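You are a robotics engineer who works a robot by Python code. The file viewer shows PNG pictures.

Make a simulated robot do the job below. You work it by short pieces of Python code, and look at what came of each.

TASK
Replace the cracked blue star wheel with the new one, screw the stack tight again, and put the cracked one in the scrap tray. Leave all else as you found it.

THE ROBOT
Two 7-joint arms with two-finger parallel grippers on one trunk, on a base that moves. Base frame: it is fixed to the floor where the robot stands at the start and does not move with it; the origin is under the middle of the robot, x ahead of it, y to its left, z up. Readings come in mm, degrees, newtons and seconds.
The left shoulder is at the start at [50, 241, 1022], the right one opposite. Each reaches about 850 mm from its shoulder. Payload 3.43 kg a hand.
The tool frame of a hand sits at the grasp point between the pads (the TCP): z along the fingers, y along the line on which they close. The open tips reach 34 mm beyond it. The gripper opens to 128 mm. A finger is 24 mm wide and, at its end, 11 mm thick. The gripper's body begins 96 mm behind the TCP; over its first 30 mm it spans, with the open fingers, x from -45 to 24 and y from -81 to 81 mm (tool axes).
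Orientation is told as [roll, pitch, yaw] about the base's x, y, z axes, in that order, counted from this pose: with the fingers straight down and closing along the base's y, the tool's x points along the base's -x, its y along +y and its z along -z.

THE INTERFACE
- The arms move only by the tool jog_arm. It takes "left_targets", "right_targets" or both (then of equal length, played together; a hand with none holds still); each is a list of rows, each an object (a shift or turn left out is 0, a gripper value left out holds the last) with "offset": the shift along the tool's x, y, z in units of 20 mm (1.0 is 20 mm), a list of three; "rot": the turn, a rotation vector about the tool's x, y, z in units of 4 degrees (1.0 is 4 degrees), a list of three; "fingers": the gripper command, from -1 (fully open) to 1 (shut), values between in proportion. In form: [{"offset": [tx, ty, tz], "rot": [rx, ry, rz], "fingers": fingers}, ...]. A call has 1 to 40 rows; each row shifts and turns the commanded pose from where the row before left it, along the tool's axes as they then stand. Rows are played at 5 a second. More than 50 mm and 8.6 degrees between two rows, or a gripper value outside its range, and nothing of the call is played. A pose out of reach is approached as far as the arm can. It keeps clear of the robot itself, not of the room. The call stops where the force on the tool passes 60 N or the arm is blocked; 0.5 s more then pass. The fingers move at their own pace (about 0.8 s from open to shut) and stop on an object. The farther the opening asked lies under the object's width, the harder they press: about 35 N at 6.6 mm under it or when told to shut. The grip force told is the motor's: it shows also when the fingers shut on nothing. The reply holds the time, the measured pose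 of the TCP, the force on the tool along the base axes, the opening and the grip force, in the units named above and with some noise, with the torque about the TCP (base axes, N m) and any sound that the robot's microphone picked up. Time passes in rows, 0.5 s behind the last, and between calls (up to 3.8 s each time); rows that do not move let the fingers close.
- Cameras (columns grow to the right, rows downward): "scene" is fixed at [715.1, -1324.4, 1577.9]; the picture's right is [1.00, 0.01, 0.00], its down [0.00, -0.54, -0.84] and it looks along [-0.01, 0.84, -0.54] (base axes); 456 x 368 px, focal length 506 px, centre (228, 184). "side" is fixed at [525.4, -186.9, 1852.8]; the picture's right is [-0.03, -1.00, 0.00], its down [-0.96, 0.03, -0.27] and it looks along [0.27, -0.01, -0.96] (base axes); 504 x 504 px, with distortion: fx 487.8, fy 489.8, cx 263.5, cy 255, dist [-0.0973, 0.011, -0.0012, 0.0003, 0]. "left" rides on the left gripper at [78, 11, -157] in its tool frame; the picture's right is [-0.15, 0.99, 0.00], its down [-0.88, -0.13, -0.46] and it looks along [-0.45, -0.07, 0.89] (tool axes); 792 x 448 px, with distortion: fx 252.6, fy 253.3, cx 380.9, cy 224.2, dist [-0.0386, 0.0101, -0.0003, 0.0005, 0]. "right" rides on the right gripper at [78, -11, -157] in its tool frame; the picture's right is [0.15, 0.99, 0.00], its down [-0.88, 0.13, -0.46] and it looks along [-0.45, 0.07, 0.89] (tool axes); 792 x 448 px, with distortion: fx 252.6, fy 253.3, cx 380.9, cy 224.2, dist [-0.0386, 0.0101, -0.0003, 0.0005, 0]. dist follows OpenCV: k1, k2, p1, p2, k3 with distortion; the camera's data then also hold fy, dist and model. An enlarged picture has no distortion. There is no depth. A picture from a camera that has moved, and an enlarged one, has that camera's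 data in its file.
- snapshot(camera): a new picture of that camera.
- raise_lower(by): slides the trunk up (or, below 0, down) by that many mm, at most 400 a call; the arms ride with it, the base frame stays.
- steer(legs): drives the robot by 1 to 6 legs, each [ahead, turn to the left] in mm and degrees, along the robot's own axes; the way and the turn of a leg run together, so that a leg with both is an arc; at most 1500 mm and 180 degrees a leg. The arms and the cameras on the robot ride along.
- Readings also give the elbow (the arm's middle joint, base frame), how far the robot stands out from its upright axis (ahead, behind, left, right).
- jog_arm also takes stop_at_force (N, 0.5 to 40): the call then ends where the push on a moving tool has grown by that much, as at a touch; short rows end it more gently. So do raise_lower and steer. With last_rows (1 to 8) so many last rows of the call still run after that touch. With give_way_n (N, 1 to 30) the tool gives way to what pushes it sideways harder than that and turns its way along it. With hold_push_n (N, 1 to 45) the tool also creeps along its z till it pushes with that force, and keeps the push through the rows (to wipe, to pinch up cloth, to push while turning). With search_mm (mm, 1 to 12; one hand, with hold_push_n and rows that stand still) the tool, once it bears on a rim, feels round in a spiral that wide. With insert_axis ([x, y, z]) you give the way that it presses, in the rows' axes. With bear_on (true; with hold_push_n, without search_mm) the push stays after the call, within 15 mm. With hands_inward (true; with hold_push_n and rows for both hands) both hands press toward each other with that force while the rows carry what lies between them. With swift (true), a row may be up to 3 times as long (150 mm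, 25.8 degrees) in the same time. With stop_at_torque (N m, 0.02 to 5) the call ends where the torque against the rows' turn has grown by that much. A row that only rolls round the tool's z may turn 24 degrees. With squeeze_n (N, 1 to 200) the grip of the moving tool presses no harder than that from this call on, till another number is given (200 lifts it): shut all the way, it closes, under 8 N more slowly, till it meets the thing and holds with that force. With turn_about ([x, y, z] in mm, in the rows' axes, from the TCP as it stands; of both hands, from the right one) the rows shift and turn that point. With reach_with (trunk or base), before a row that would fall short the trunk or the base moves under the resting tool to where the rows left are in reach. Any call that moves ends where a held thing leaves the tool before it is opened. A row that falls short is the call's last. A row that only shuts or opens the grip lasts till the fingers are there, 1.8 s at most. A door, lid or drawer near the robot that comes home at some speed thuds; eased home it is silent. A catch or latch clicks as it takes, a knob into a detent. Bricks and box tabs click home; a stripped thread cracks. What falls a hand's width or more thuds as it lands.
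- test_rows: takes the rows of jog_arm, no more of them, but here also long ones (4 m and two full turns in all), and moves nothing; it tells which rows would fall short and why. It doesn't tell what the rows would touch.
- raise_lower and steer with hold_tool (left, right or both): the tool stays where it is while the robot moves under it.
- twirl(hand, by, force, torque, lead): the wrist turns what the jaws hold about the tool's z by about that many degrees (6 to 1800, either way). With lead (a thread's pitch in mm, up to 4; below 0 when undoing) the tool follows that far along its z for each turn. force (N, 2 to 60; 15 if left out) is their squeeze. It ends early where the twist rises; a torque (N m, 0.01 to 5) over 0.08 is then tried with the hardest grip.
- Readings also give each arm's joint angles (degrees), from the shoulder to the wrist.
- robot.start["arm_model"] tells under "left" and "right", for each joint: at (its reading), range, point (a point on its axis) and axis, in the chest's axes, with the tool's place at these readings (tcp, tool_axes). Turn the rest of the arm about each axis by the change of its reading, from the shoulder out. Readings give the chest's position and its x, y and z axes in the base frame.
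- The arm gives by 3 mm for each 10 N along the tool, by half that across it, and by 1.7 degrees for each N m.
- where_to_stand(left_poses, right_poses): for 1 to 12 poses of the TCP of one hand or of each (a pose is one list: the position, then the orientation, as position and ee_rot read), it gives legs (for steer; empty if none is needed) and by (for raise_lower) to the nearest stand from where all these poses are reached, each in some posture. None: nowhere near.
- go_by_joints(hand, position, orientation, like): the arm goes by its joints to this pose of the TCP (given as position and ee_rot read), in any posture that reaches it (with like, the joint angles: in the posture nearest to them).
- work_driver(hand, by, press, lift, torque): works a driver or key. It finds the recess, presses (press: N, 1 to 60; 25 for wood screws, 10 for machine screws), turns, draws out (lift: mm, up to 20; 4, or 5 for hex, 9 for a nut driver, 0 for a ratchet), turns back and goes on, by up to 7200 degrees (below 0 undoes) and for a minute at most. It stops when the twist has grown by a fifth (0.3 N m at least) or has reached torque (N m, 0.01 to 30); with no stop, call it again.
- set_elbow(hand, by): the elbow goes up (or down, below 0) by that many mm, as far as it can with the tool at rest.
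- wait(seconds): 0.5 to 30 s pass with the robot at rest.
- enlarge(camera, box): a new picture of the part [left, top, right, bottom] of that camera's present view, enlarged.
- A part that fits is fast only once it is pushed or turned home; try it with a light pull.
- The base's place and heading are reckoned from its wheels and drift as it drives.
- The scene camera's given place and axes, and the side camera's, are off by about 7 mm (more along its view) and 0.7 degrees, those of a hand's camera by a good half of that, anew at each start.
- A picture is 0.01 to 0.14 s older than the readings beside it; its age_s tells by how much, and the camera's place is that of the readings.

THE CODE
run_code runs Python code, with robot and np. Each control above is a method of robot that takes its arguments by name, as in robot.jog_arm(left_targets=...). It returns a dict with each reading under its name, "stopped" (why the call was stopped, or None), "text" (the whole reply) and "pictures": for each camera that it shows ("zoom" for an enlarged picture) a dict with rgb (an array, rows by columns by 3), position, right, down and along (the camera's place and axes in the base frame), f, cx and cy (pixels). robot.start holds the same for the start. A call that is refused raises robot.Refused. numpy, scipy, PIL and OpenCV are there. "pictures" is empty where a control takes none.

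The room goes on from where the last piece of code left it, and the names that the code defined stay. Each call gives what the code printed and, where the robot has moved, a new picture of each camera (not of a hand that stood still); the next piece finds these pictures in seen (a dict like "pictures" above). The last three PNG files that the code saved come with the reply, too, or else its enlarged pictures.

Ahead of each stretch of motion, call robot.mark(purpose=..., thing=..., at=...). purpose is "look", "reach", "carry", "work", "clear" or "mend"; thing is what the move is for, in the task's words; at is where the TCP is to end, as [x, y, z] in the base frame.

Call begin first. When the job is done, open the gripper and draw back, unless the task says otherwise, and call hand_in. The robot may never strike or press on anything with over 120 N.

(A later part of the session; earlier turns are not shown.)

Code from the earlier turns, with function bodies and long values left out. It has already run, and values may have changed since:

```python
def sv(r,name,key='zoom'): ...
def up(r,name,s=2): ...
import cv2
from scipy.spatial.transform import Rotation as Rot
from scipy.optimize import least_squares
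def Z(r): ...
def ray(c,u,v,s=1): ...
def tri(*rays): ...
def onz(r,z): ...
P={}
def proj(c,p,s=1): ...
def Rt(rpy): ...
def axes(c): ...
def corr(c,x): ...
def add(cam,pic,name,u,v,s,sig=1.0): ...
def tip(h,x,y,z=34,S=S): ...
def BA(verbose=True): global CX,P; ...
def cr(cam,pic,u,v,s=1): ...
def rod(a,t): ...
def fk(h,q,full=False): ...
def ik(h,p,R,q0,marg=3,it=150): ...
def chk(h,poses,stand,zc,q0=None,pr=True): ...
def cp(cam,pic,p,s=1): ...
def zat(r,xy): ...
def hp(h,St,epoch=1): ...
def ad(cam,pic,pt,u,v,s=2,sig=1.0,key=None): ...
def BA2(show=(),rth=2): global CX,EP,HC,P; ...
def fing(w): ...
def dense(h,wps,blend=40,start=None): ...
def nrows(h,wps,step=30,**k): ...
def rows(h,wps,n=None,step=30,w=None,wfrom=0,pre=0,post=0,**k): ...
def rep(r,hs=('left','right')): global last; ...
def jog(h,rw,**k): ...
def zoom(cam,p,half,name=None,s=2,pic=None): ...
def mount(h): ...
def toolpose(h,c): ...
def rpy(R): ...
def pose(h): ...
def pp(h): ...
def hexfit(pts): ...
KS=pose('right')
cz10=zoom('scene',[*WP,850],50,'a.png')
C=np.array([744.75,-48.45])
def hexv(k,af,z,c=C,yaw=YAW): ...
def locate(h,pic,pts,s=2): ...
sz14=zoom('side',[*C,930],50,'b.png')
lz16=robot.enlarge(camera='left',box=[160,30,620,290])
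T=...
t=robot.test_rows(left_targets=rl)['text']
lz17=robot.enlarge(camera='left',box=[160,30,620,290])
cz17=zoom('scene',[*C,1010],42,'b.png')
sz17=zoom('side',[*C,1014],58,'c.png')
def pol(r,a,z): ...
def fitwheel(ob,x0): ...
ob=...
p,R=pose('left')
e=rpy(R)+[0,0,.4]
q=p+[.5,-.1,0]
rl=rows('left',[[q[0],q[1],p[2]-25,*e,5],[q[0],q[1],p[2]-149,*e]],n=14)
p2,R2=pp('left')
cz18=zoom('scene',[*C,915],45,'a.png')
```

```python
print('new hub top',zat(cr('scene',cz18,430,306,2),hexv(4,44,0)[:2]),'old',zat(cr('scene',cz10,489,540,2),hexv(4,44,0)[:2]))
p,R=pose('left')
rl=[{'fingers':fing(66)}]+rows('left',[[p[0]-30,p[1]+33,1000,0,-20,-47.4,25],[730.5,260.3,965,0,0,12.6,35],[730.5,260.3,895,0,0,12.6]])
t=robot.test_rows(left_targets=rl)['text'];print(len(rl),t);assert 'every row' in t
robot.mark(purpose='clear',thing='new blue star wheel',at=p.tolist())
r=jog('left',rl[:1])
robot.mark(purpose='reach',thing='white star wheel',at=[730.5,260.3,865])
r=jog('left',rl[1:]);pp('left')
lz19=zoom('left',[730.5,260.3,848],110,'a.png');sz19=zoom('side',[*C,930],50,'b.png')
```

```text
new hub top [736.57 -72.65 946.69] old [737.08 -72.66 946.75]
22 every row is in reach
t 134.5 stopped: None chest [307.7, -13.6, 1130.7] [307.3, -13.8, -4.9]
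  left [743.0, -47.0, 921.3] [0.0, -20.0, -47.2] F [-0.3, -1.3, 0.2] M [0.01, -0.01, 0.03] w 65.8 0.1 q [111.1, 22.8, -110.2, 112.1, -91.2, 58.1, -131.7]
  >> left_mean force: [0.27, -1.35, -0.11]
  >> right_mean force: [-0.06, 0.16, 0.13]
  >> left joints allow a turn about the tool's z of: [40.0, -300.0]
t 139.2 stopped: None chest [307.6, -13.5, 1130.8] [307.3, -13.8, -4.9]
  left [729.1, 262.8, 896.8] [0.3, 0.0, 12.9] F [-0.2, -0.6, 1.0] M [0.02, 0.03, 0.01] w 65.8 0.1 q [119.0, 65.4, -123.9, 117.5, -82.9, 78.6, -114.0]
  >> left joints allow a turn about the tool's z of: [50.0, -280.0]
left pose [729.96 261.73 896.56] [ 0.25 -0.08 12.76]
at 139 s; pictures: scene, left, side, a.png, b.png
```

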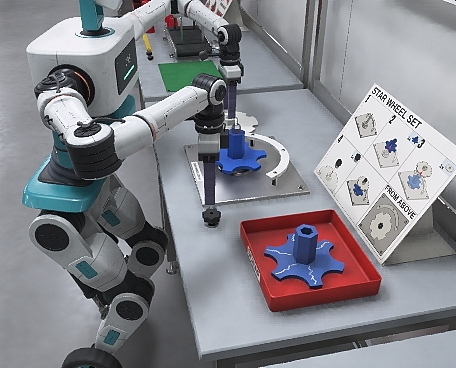

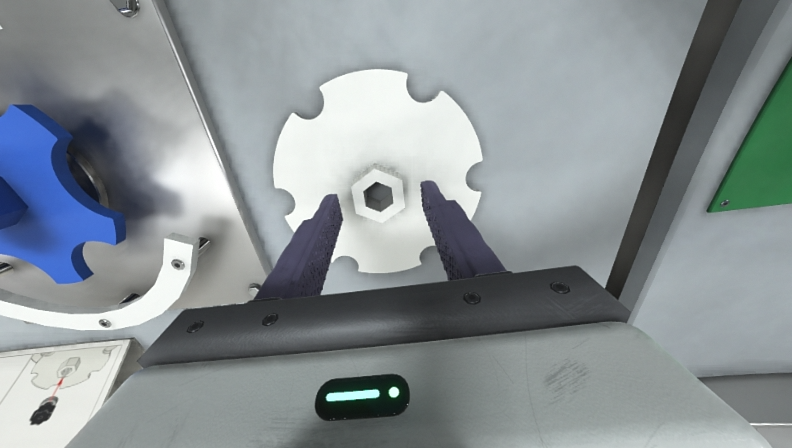

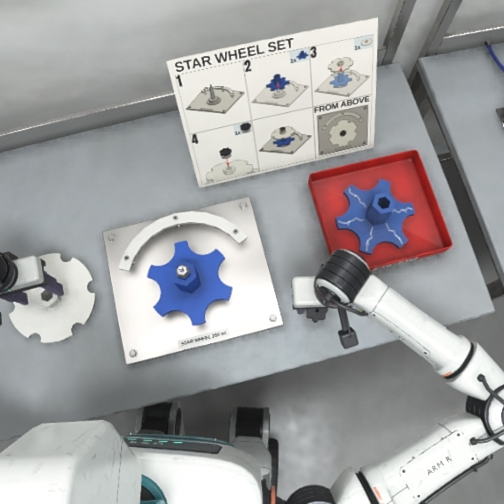

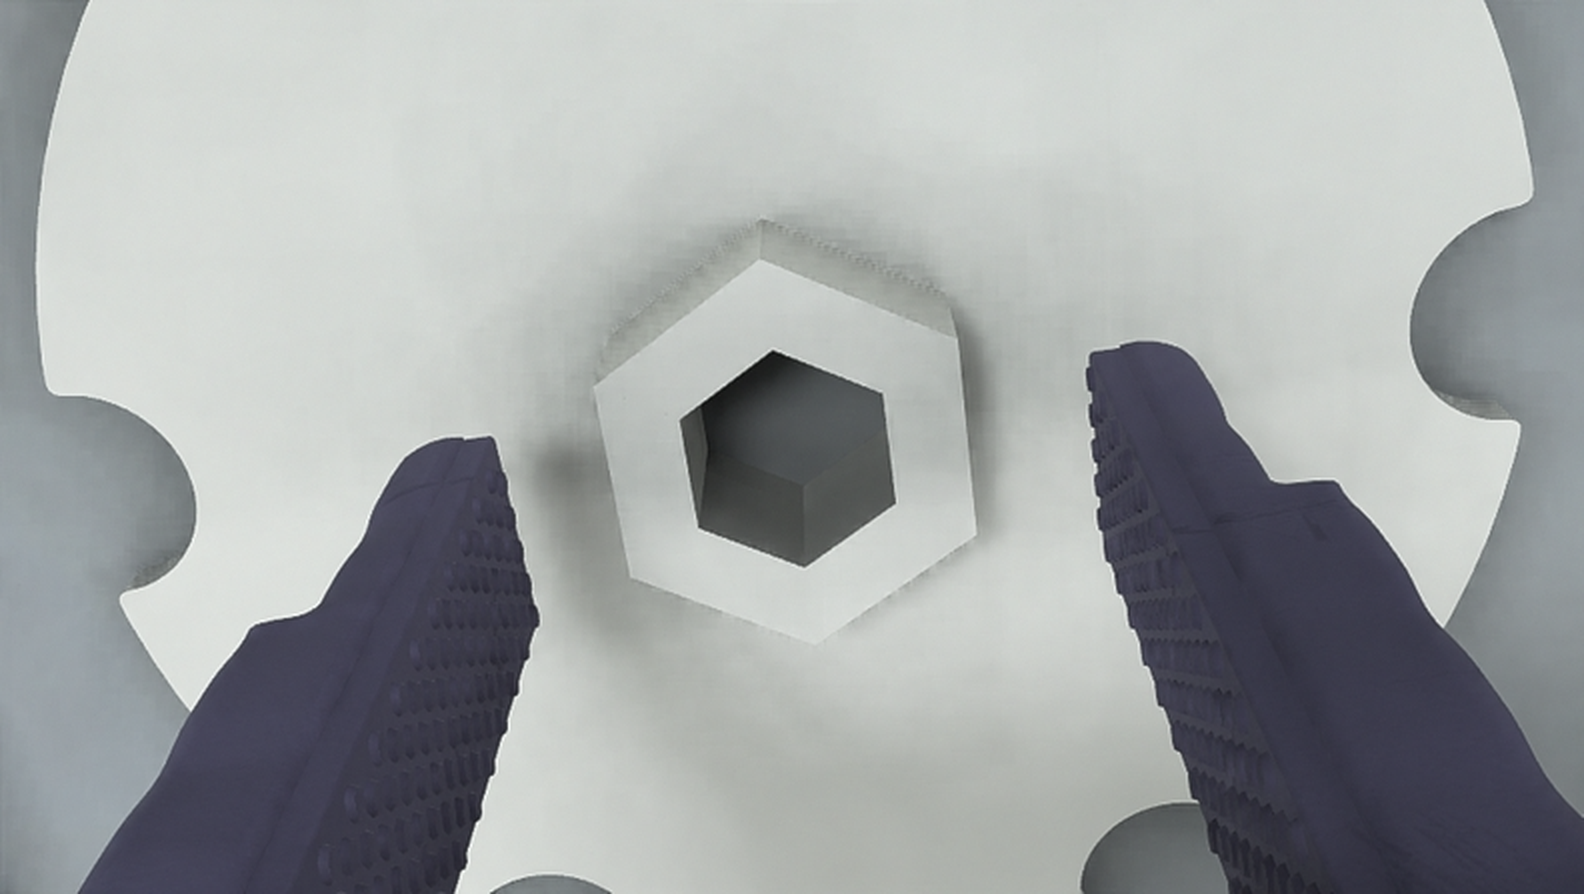

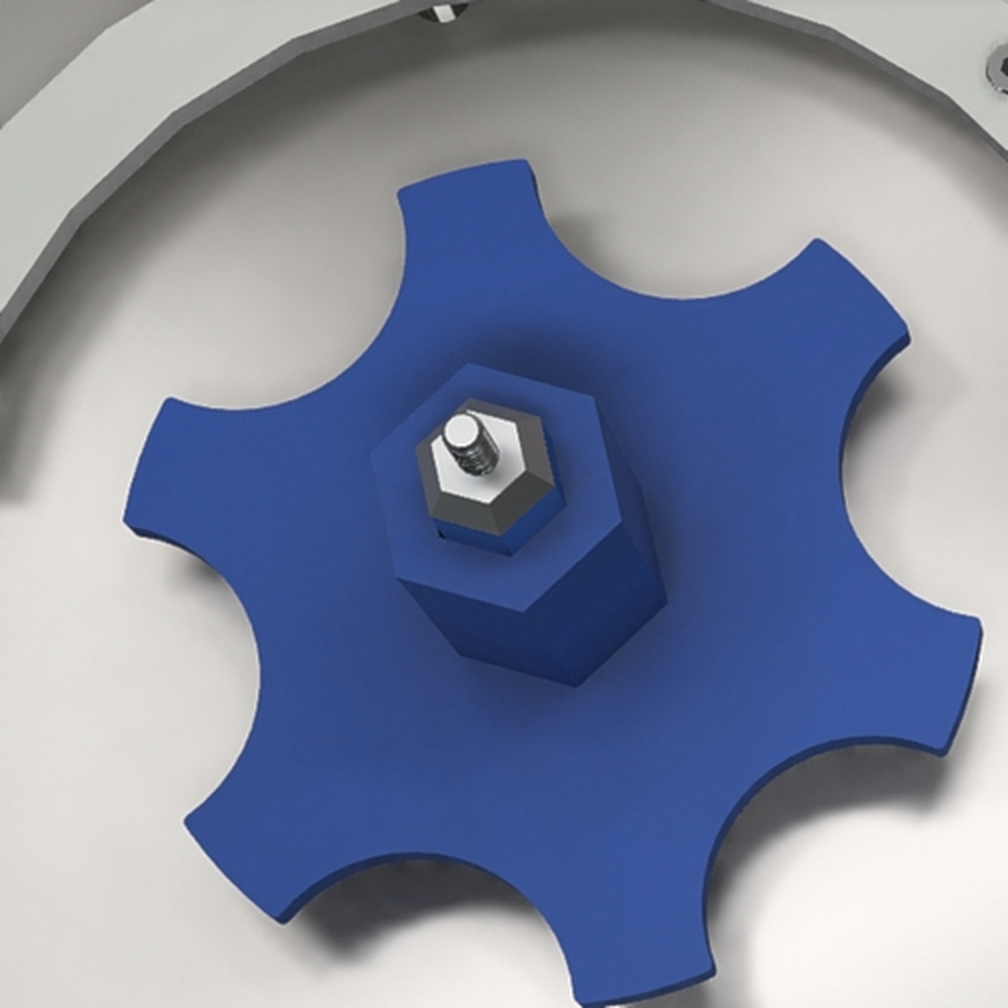

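```python
uv=((760,259),(957,338),(976,535),(818,645),(632,577),(594,387))
zz=min(np.arange(840,858,.1),key=lambda z:abs(hexfit([onz(cr('left',lz19,*a,2),z) for a in uv])[1]-44))
hf=hexfit([onz(cr('left',lz19,*a,2),zz) for a in uv]);print(hf)
assert np.linalg.norm(hf[0]-[730.5,260.3,848.5])<5
r=jog('left',rows('left',[[*hf[0][:2],zz+17.5,0,0,hf[2]]],n=3,w=58)+[{'fingers':1}]);p,R=pp('left')
assert 42<r['left_grip_width']<45 and not r['stopped']
robot.mark(purpose='carry',thing='white star wheel',at=[*C,991])
rl=rows('left',[[p[0],p[1]-5,1000,0,0,12.5,60],[740,90,1062,0,0,12.5,40],[745.5,-50.5,1048,0,0,12.5]])
t=robot.test_rows(left_targets=rl)['text'];print(len(rl),t);assert 'every row' in t
r=jog('left',rl);pp('left')
lz20=zoom('left',[*C,1030],130,'a.png');cz20=zoom('scene',[*C,1000],42,'b.png');sz20=zoom('side',[*C,1012],62,'c.png')
```

```text
(array([733.03, 260.38, 845.3 ]), np.float64(44.00998628851216), np.float64(12.208276202913881))
t 141.2 stopped: None chest [308.4, -12.6, 1130.5] [307.3, -13.8, -4.9]
  left [733.2, 261.1, 863.3] [-0.2, 0.3, 12.4] F [0.4, -0.5, 0.4] M [-0.02, 0.01, 0.02] w 43.9 34.8 q [111.7, 65.3, -122.2, 116.1, -87.0, 75.0, -114.4]
  >> left joints allow a turn about the tool's z of: [50.0, -280.0]
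left pose [733.88 260.55 861.61] [-0.21  0.1  12.37]
17 every row is in reach
t 145.1 stopped: None chest [308.3, -12.5, 1128.5] [307.3, -13.8, -4.9]
  left [744.0, -51.9, 1047.6] [0.1, 0.0, 12.3] F [-0.2, 0.8, -2.3] M [0.03, -0.02, -0.03] w 43.9 35.2 q [121.6, 10.1, -103.1, 83.8, -58.4, 87.5, -93.0]
  >> left joints allow a turn about the tool's z of: [80.0, -290.0]
left pose [ 744.35  -50.89 1048.88] [ 0.19 -0.01 12.37]
at 145 s; pictures: scene, left, side, a.png, b.png, c.png
```

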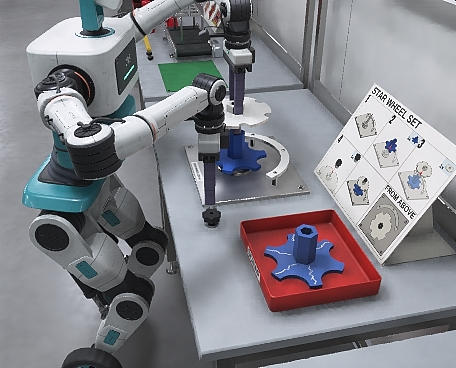

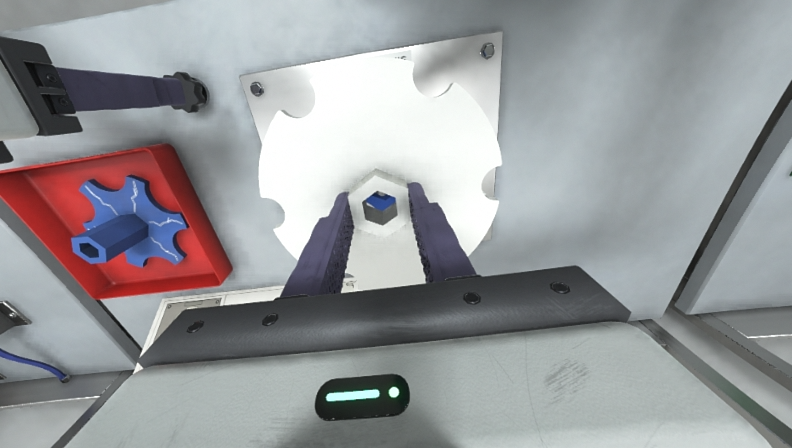

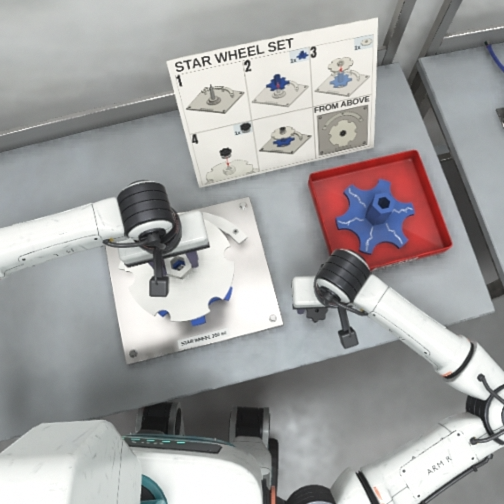

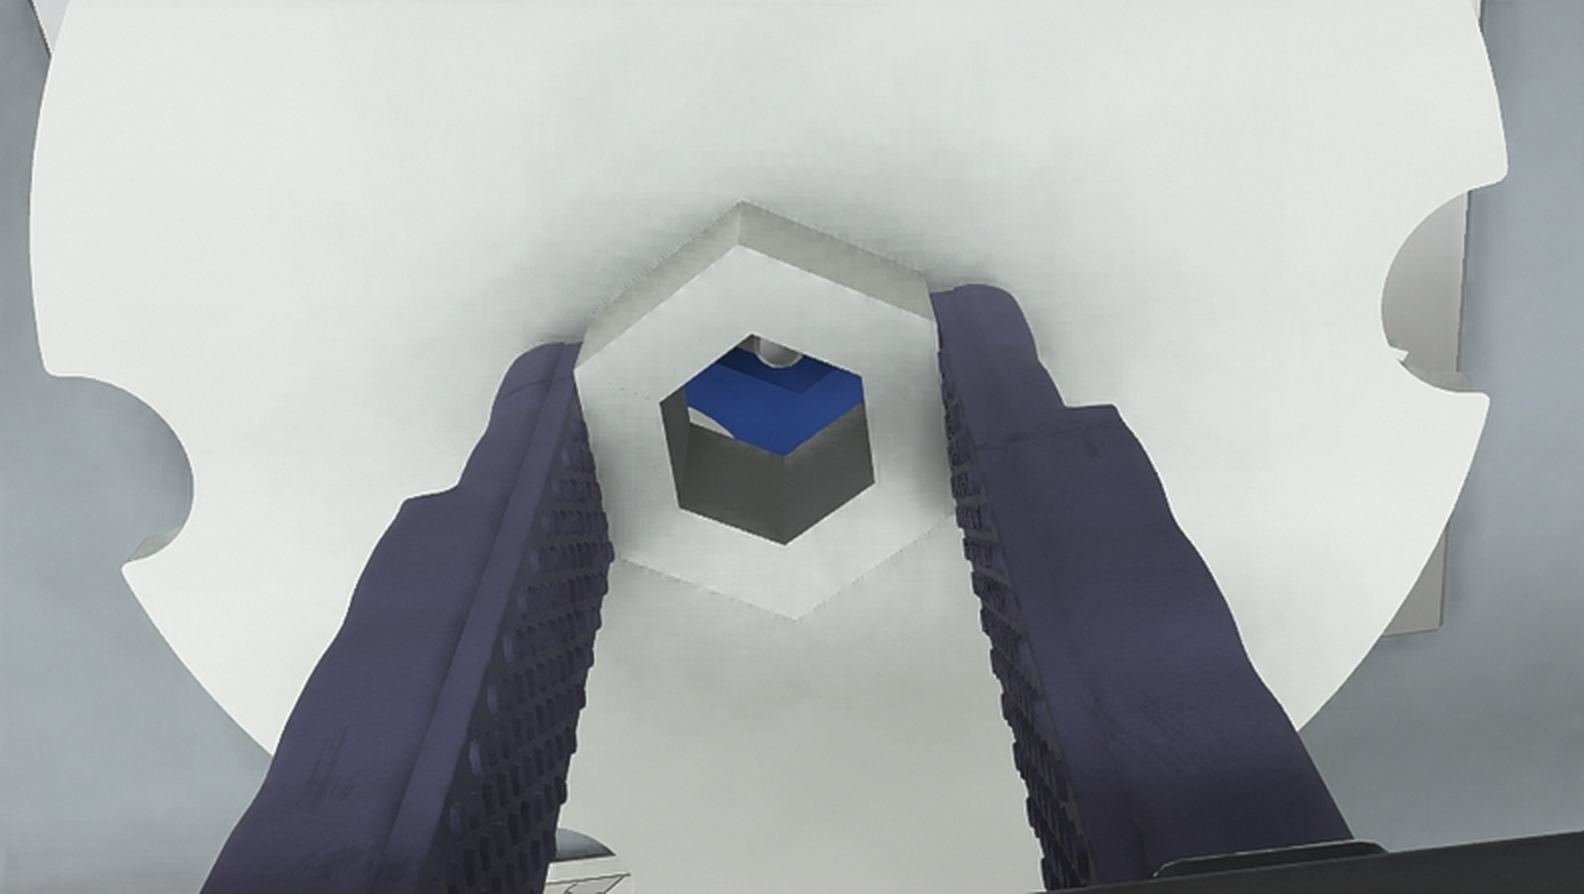

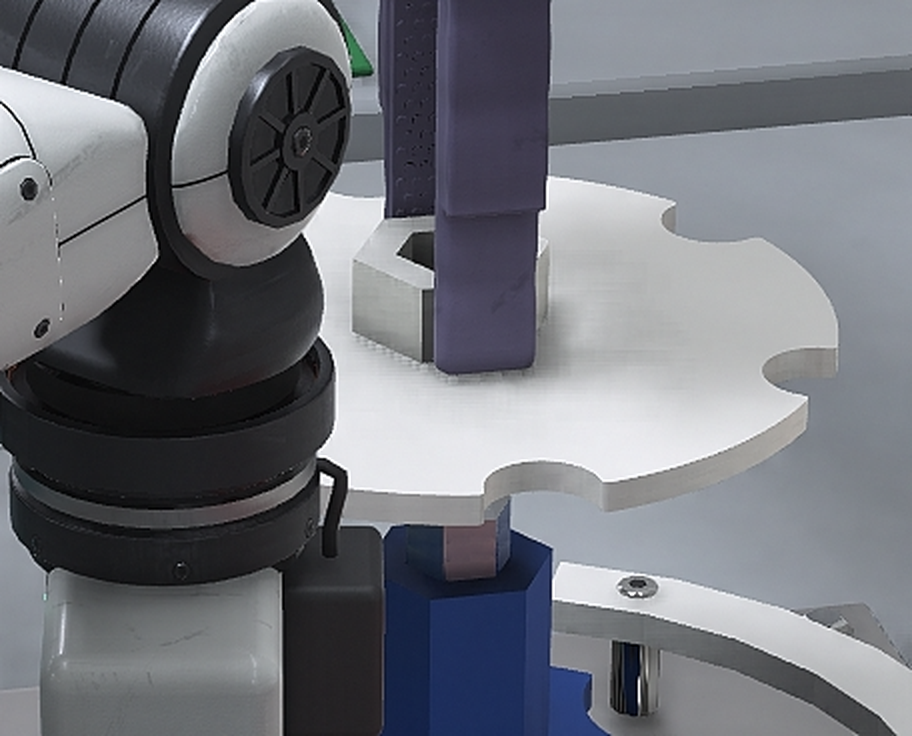

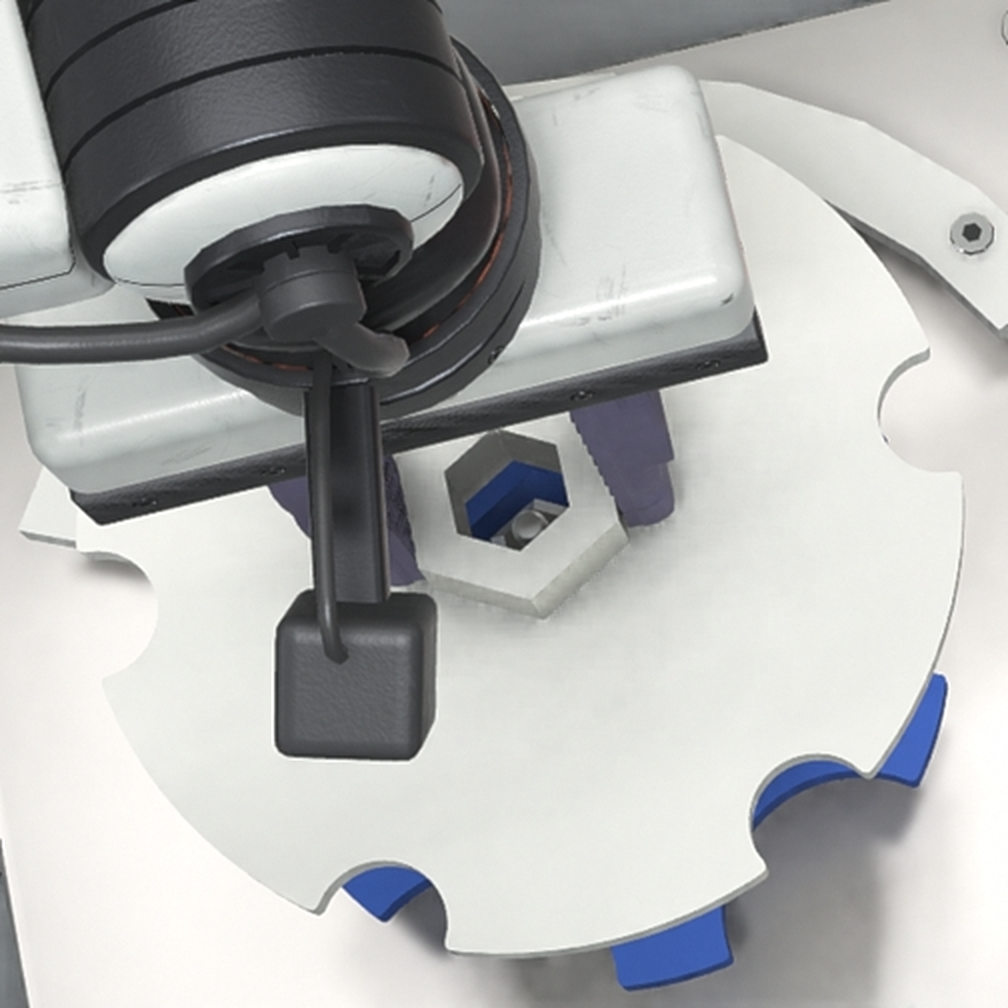

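```python
w1=tri(cr('side',sz20,929,353,2),cr('scene',cz20,604,483,2));w2=tri(cr('side',sz20,960,473,2),cr('scene',cz20,483,496,2));print(w1,w2,w1[0]-P['w1'],w2[0]-P['w2'])
dz=(w1[0]-P['w1']+w2[0]-P['w2'])[2]/2
hf=hexfit([onz(cr('side',sz20,*a,2),974+dz) for a in((494,429),(556,444),(570,506),(521,550),(458,533),(445,472))]);print(hf)
print('hand cam',hexfit([onz(cr('left',lz20,*a,2),974+dz) for a in((752,333),(862,375),(874,483),(785,545),(679,508),(660,401))]),onz(cr('left',lz20,777,345,2),990.1))
d=np.array([744.85,-48.4])-hf[0][:2];print(d,dz);assert np.linalg.norm(d)<5
p,R=pose('left');e=[0,0,rpy(R)[2]+np.clip(12.45-hf[2],-.4,.4)];q=p[:2]+d
r=jog('left',rows('left',[[*q,p[2]-22,*e,6],[*q,p[2]-dz-5,*e]],n=9),stop_at_force=10);p2,R2=pp('left');print(p2-p)
cz21=zoom('scene',[*C,975],38,'a.png');lz21=zoom('left',[*C,975],110,'b.png');rz21=zoom('right',[679.5,-311,852],66,'c.png')
```

```text
(array([ 776.05, -141.05, 1012.22]), [0.5, 0.5]) (array([ 747.59, -147.41, 1012.04]), [0.0, 0.0]) [-3.8  -2.18 58.2 ] [-3.05 -2.   57.98]
(array([ 742.23,  -50.58, 1032.09]), np.float64(24.429124356274425), np.float64(12.44537055270748))
hand cam (array([ 743.03,  -51.32, 1032.09]), np.float64(24.90831402380992), np.float64(11.963607496863231)) [745.36 -49.83 990.1 ]
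[2.62 2.18] 58.091577355617744
t 148.1 stopped: None chest [307.8, -12.4, 1129.0] [307.2, -13.8, -4.9]
  left [746.1, -49.2, 988.6] [-0.2, 0.2, 12.4] F [-0.9, 0.9, 7.5] M [-0.07, 0.16, 0.0] w 43.9 35.0 q [116.9, 10.9, -107.1, 88.2, -62.7, 80.3, -91.3]
  >> left joints allow a turn about the tool's z of: [80.0, -290.0]
left pose [746.73 -49.26 989.23] [-0.23  0.09 12.39]
[  2.37   1.63 -59.65]
at 148 s; pictures: scene, left, side, a.png, b.png, c.png
```

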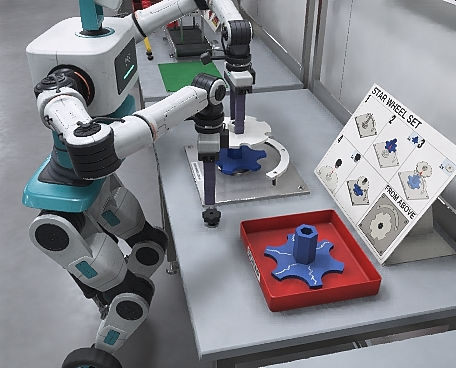

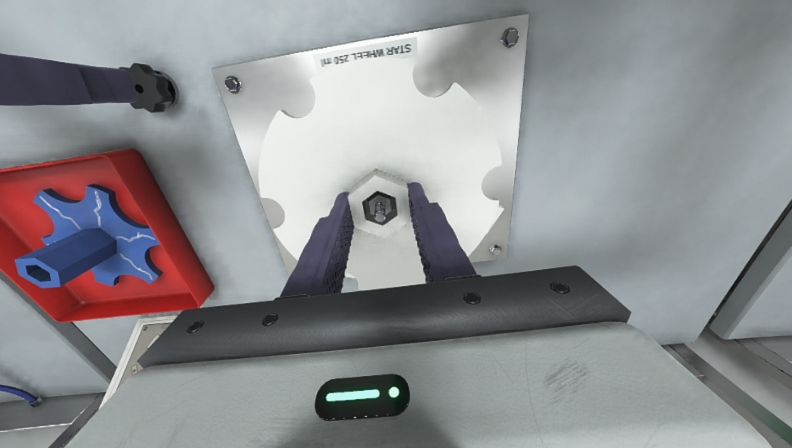

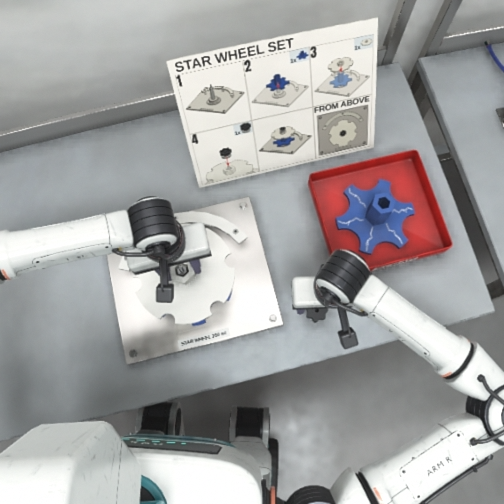

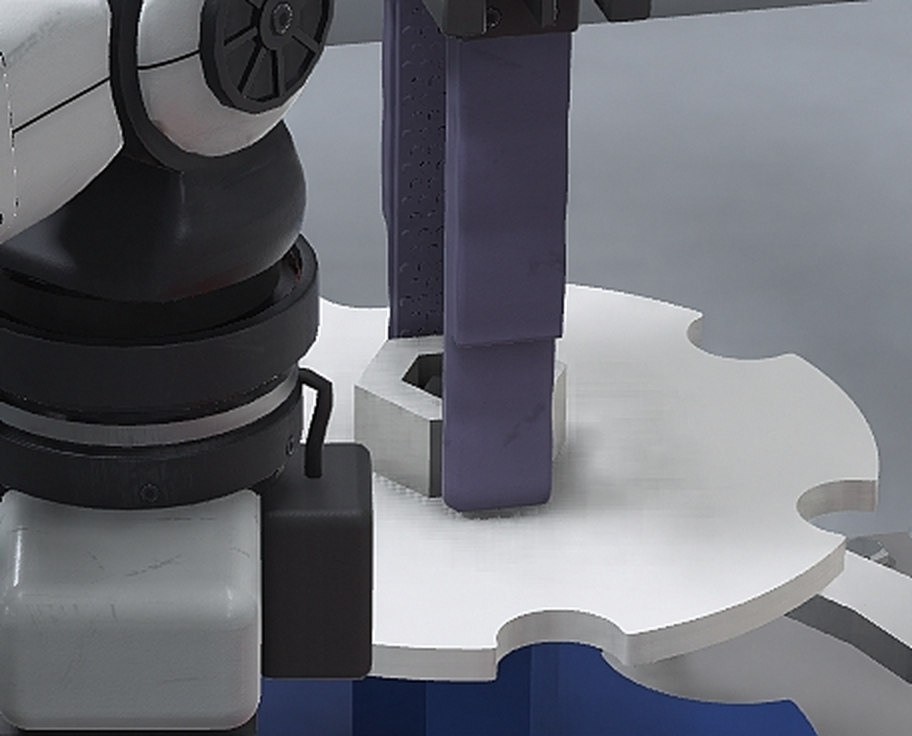

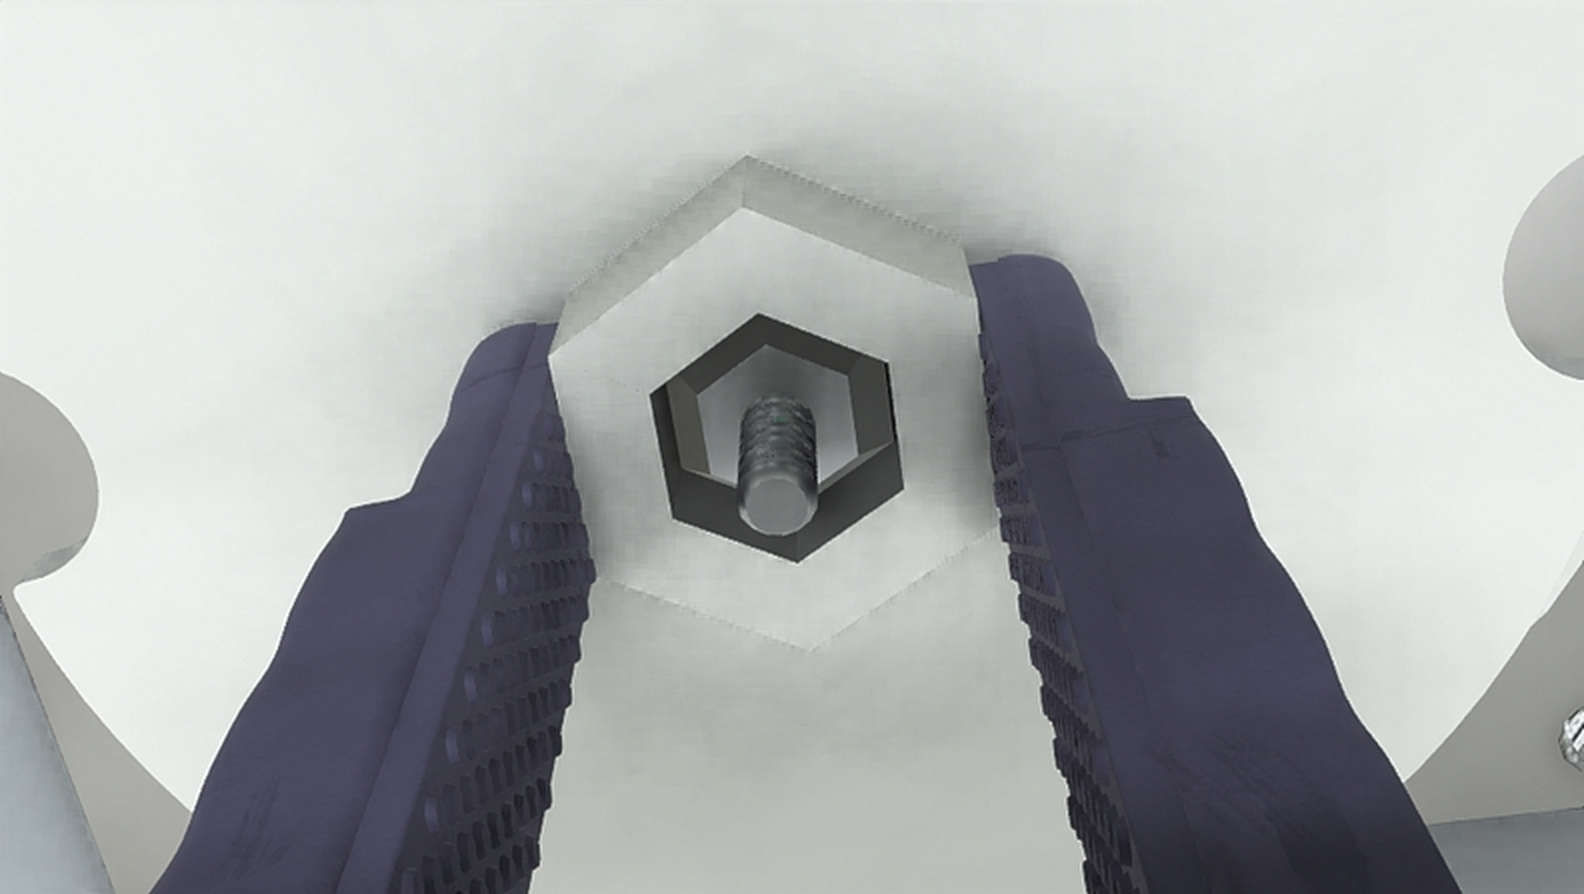

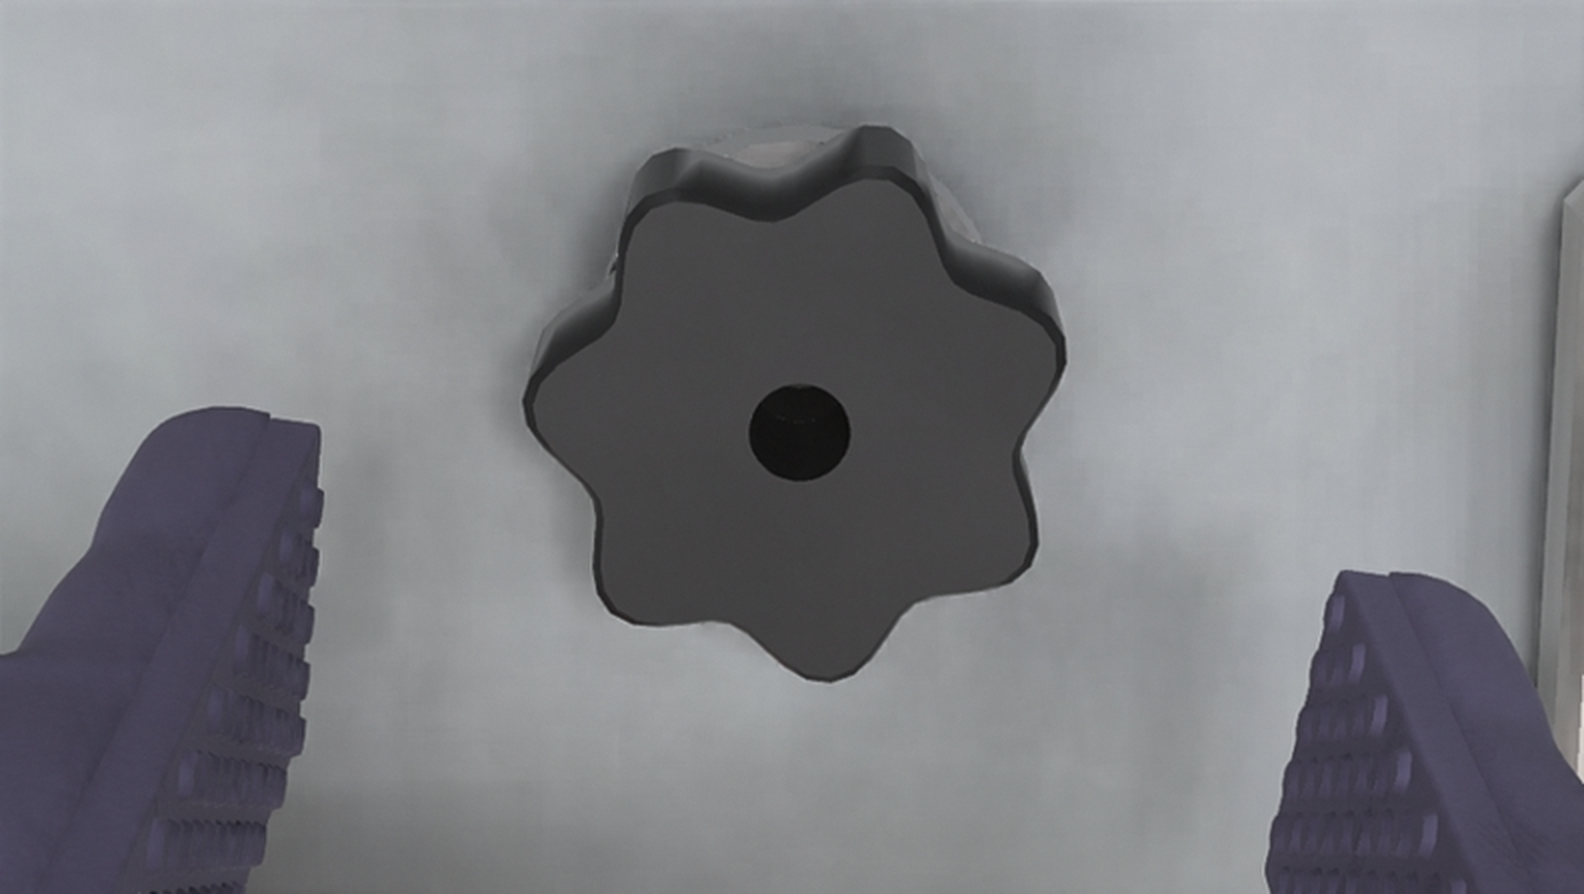

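```python
p,R=pose('left')
robot.mark(purpose='clear',thing='white star wheel',at=[720,205,1075])
rl=[{'fingers':fing(72)}]+rows('left',[[p[0],p[1],1066,0,0,12.4,22],[720,205,1075,0,0,12.4]])
t=robot.test_rows(left_targets=rl)['text'];print(len(rl),t);assert 'every row' in t
r=jog('left',rl)
rz22=zoom('right',[679.5,-311,852],66)
def hole(pic,uv,rad=45):
    g=cv2.GaussianBlur(cv2.cvtColor(np.asarray(Z(pic)['rgb']).astype(np.uint8),cv2.COLOR_RGB2GRAY),(0,0),1).astype(float)
    u,v=int(uv[0]),int(uv[1]);w=g[v-rad:v+rad,u-rad:u+rad];th=(np.percentile(w,3)+np.percentile(w,70))/2
    n,lab,stt,cen=cv2.connectedComponentsWithStats((w<th).astype(np.uint8));i=1+np.argmax(stt[1:,4]);return cen[i]+[u-rad+.5,v-rad+.5],stt[i]
k0_=onz(cr('right',rz21,800,432,2),852)
uv,stt=hole(rz22,cp('right',rz22,k0_));k=onz(cr('right',rz22,*uv),852);print(k0_,k,stt,KS[0]);pp('right')
lob=np.array([onz(cr('right',rz21,*a,2),852) for a in((523,404),(642,207),(897,177),(1066,352),(1031,570),(826,683),(608,609))]);print(np.linalg.norm(lob-k0_,axis=1),np.degrees(np.arctan2(lob[:,1]-k0_[1],lob[:,0]-k0_[0])))
```

```text
14 every row is in reach
t 152.7 stopped: None chest [308.1, -12.7, 1128.8] [307.3, -13.8, -4.9]
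  left [719.6, 206.0, 1068.3] [0.2, 0.0, 12.4] F [-0.3, 0.4, -0.2] M [0.0, -0.03, 0.02] w 71.9 0.0 q [130.6, 54.9, -106.6, 110.2, -62.8, 98.6, -108.4]
  >> left joints allow a turn about the tool's z of: [60.0, -290.0]
[ 677.78 -310.66  852.  ] [ 677.87 -310.58  852.  ] [  20   22   51   48 1918] [ 679.48 -310.87  864.96]
right pose [ 675.84 -310.8   940.63] [0.2  0.16 0.1 ]
[23.56 23.21 23.09 23.37 23.66 23.29 23.27] [ -87.42 -137.39  168.64  116.02   66.7    14.36  -37.48]
at 153 s; pictures: scene, left, side, 259_zoom.png
```

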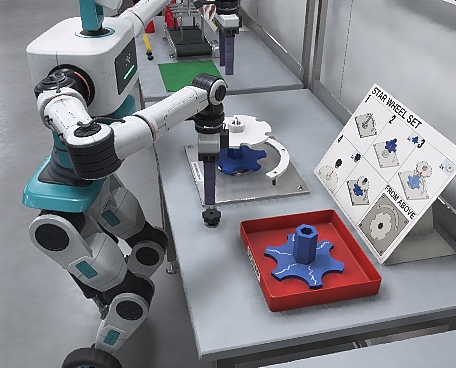

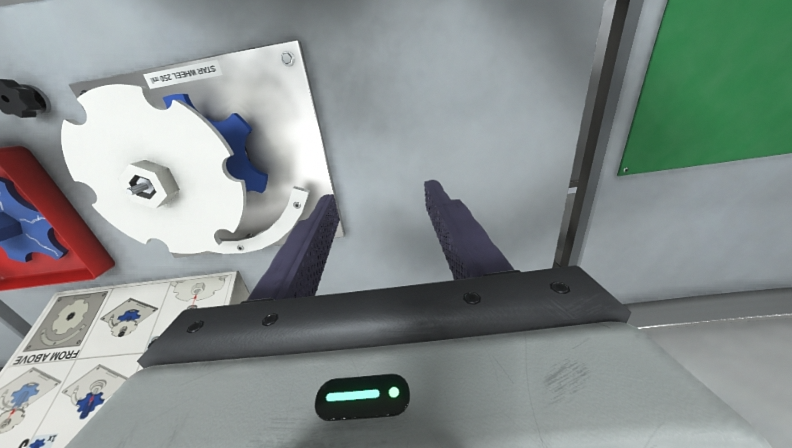

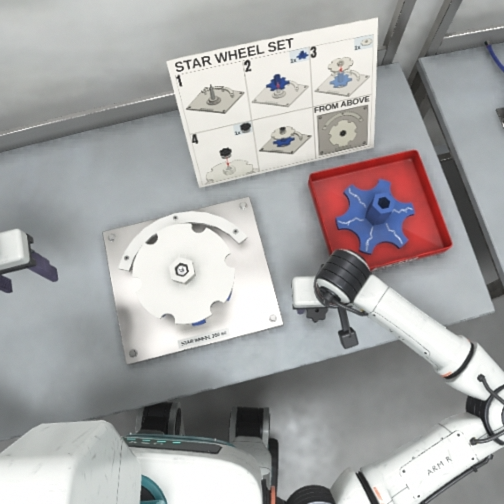

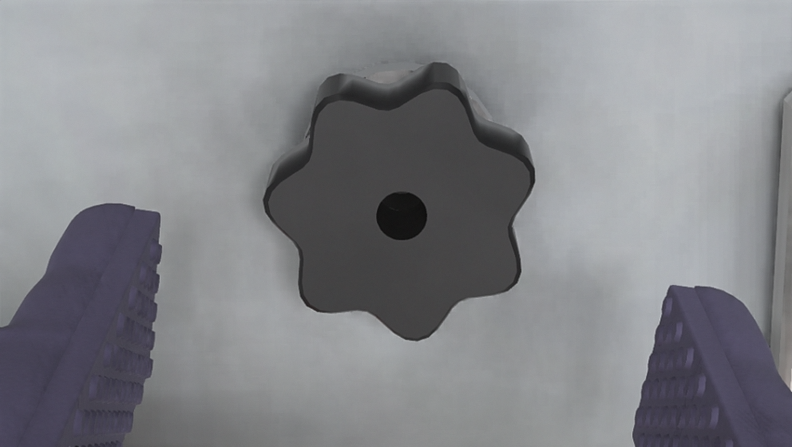

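```python
robot.mark(purpose='reach',thing='knob of the stack',at=[678.4,-310.6,864])
r=jog('right',rows('right',[[678.4,-310.6,864,0,0,2]],n=5,w=60)+[{'fingers':1}]);p,R=pp('right')
assert 44<r['right_grip_width']<49 and not r['stopped']
rz23=zoom('right',p+[0,0,-13],66,'c.png',1)
robot.mark(purpose='carry',thing='knob of the stack',at=[*C,1024])
rw=rows('right',[[p[0]+3,p[1]+10,1015,0,0,8,60],[735,-90,1062,0,0,34,30],[*C,1046,0,0,38.6]])
t=robot.test_rows(right_targets=rw)['text'];print(len(rw),t);assert 'every row' in t
r=jog('right',rw);p,R=pp('right')
rz24=zoom('right',p+[0,0,-30],130,'a.png');cz24=zoom('scene',[*C,1010],38,'b.png');lz24=zoom('left',[*C,1000],80,'c.png')
```

```text
t 155.2 stopped: None chest [308.2, -12.6, 1128.8] [307.3, -13.8, -4.9]
  right [680.6, -311.2, 864.3] [0.1, -0.2, 2.2] F [0.0, 0.1, 0.3] M [-0.02, 0.0, 0.02] w 46.7 34.7 q [86.8, 61.2, -92.0, 118.2, -93.7, 86.3, -130.4]
  >> right joints allow a turn about the tool's z of: [300.0, -40.0]
right pose [ 678.88 -309.47  864.51] [ 0.08 -0.29  2.19]
17 every row is in reach
t 159.2 stopped: None chest [308.2, -12.6, 1128.3] [307.3, -13.8, -4.9]
  right [747.9, -51.3, 1045.7] [0.1, 0.5, 38.3] F [0.2, 0.0, -0.7] M [0.0, 0.0, 0.01] w 46.7 34.9 q [107.3, 9.7, -85.0, 81.8, -73.6, 100.3, -149.2]
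  >> right joints allow a turn about the tool's z of: [350.0, -20.0]
right pose [ 748.44  -49.52 1043.48] [ 0.3  0.5 38.3]
at 159 s; pictures: scene, right, side, a.png, b.png, c.png
```

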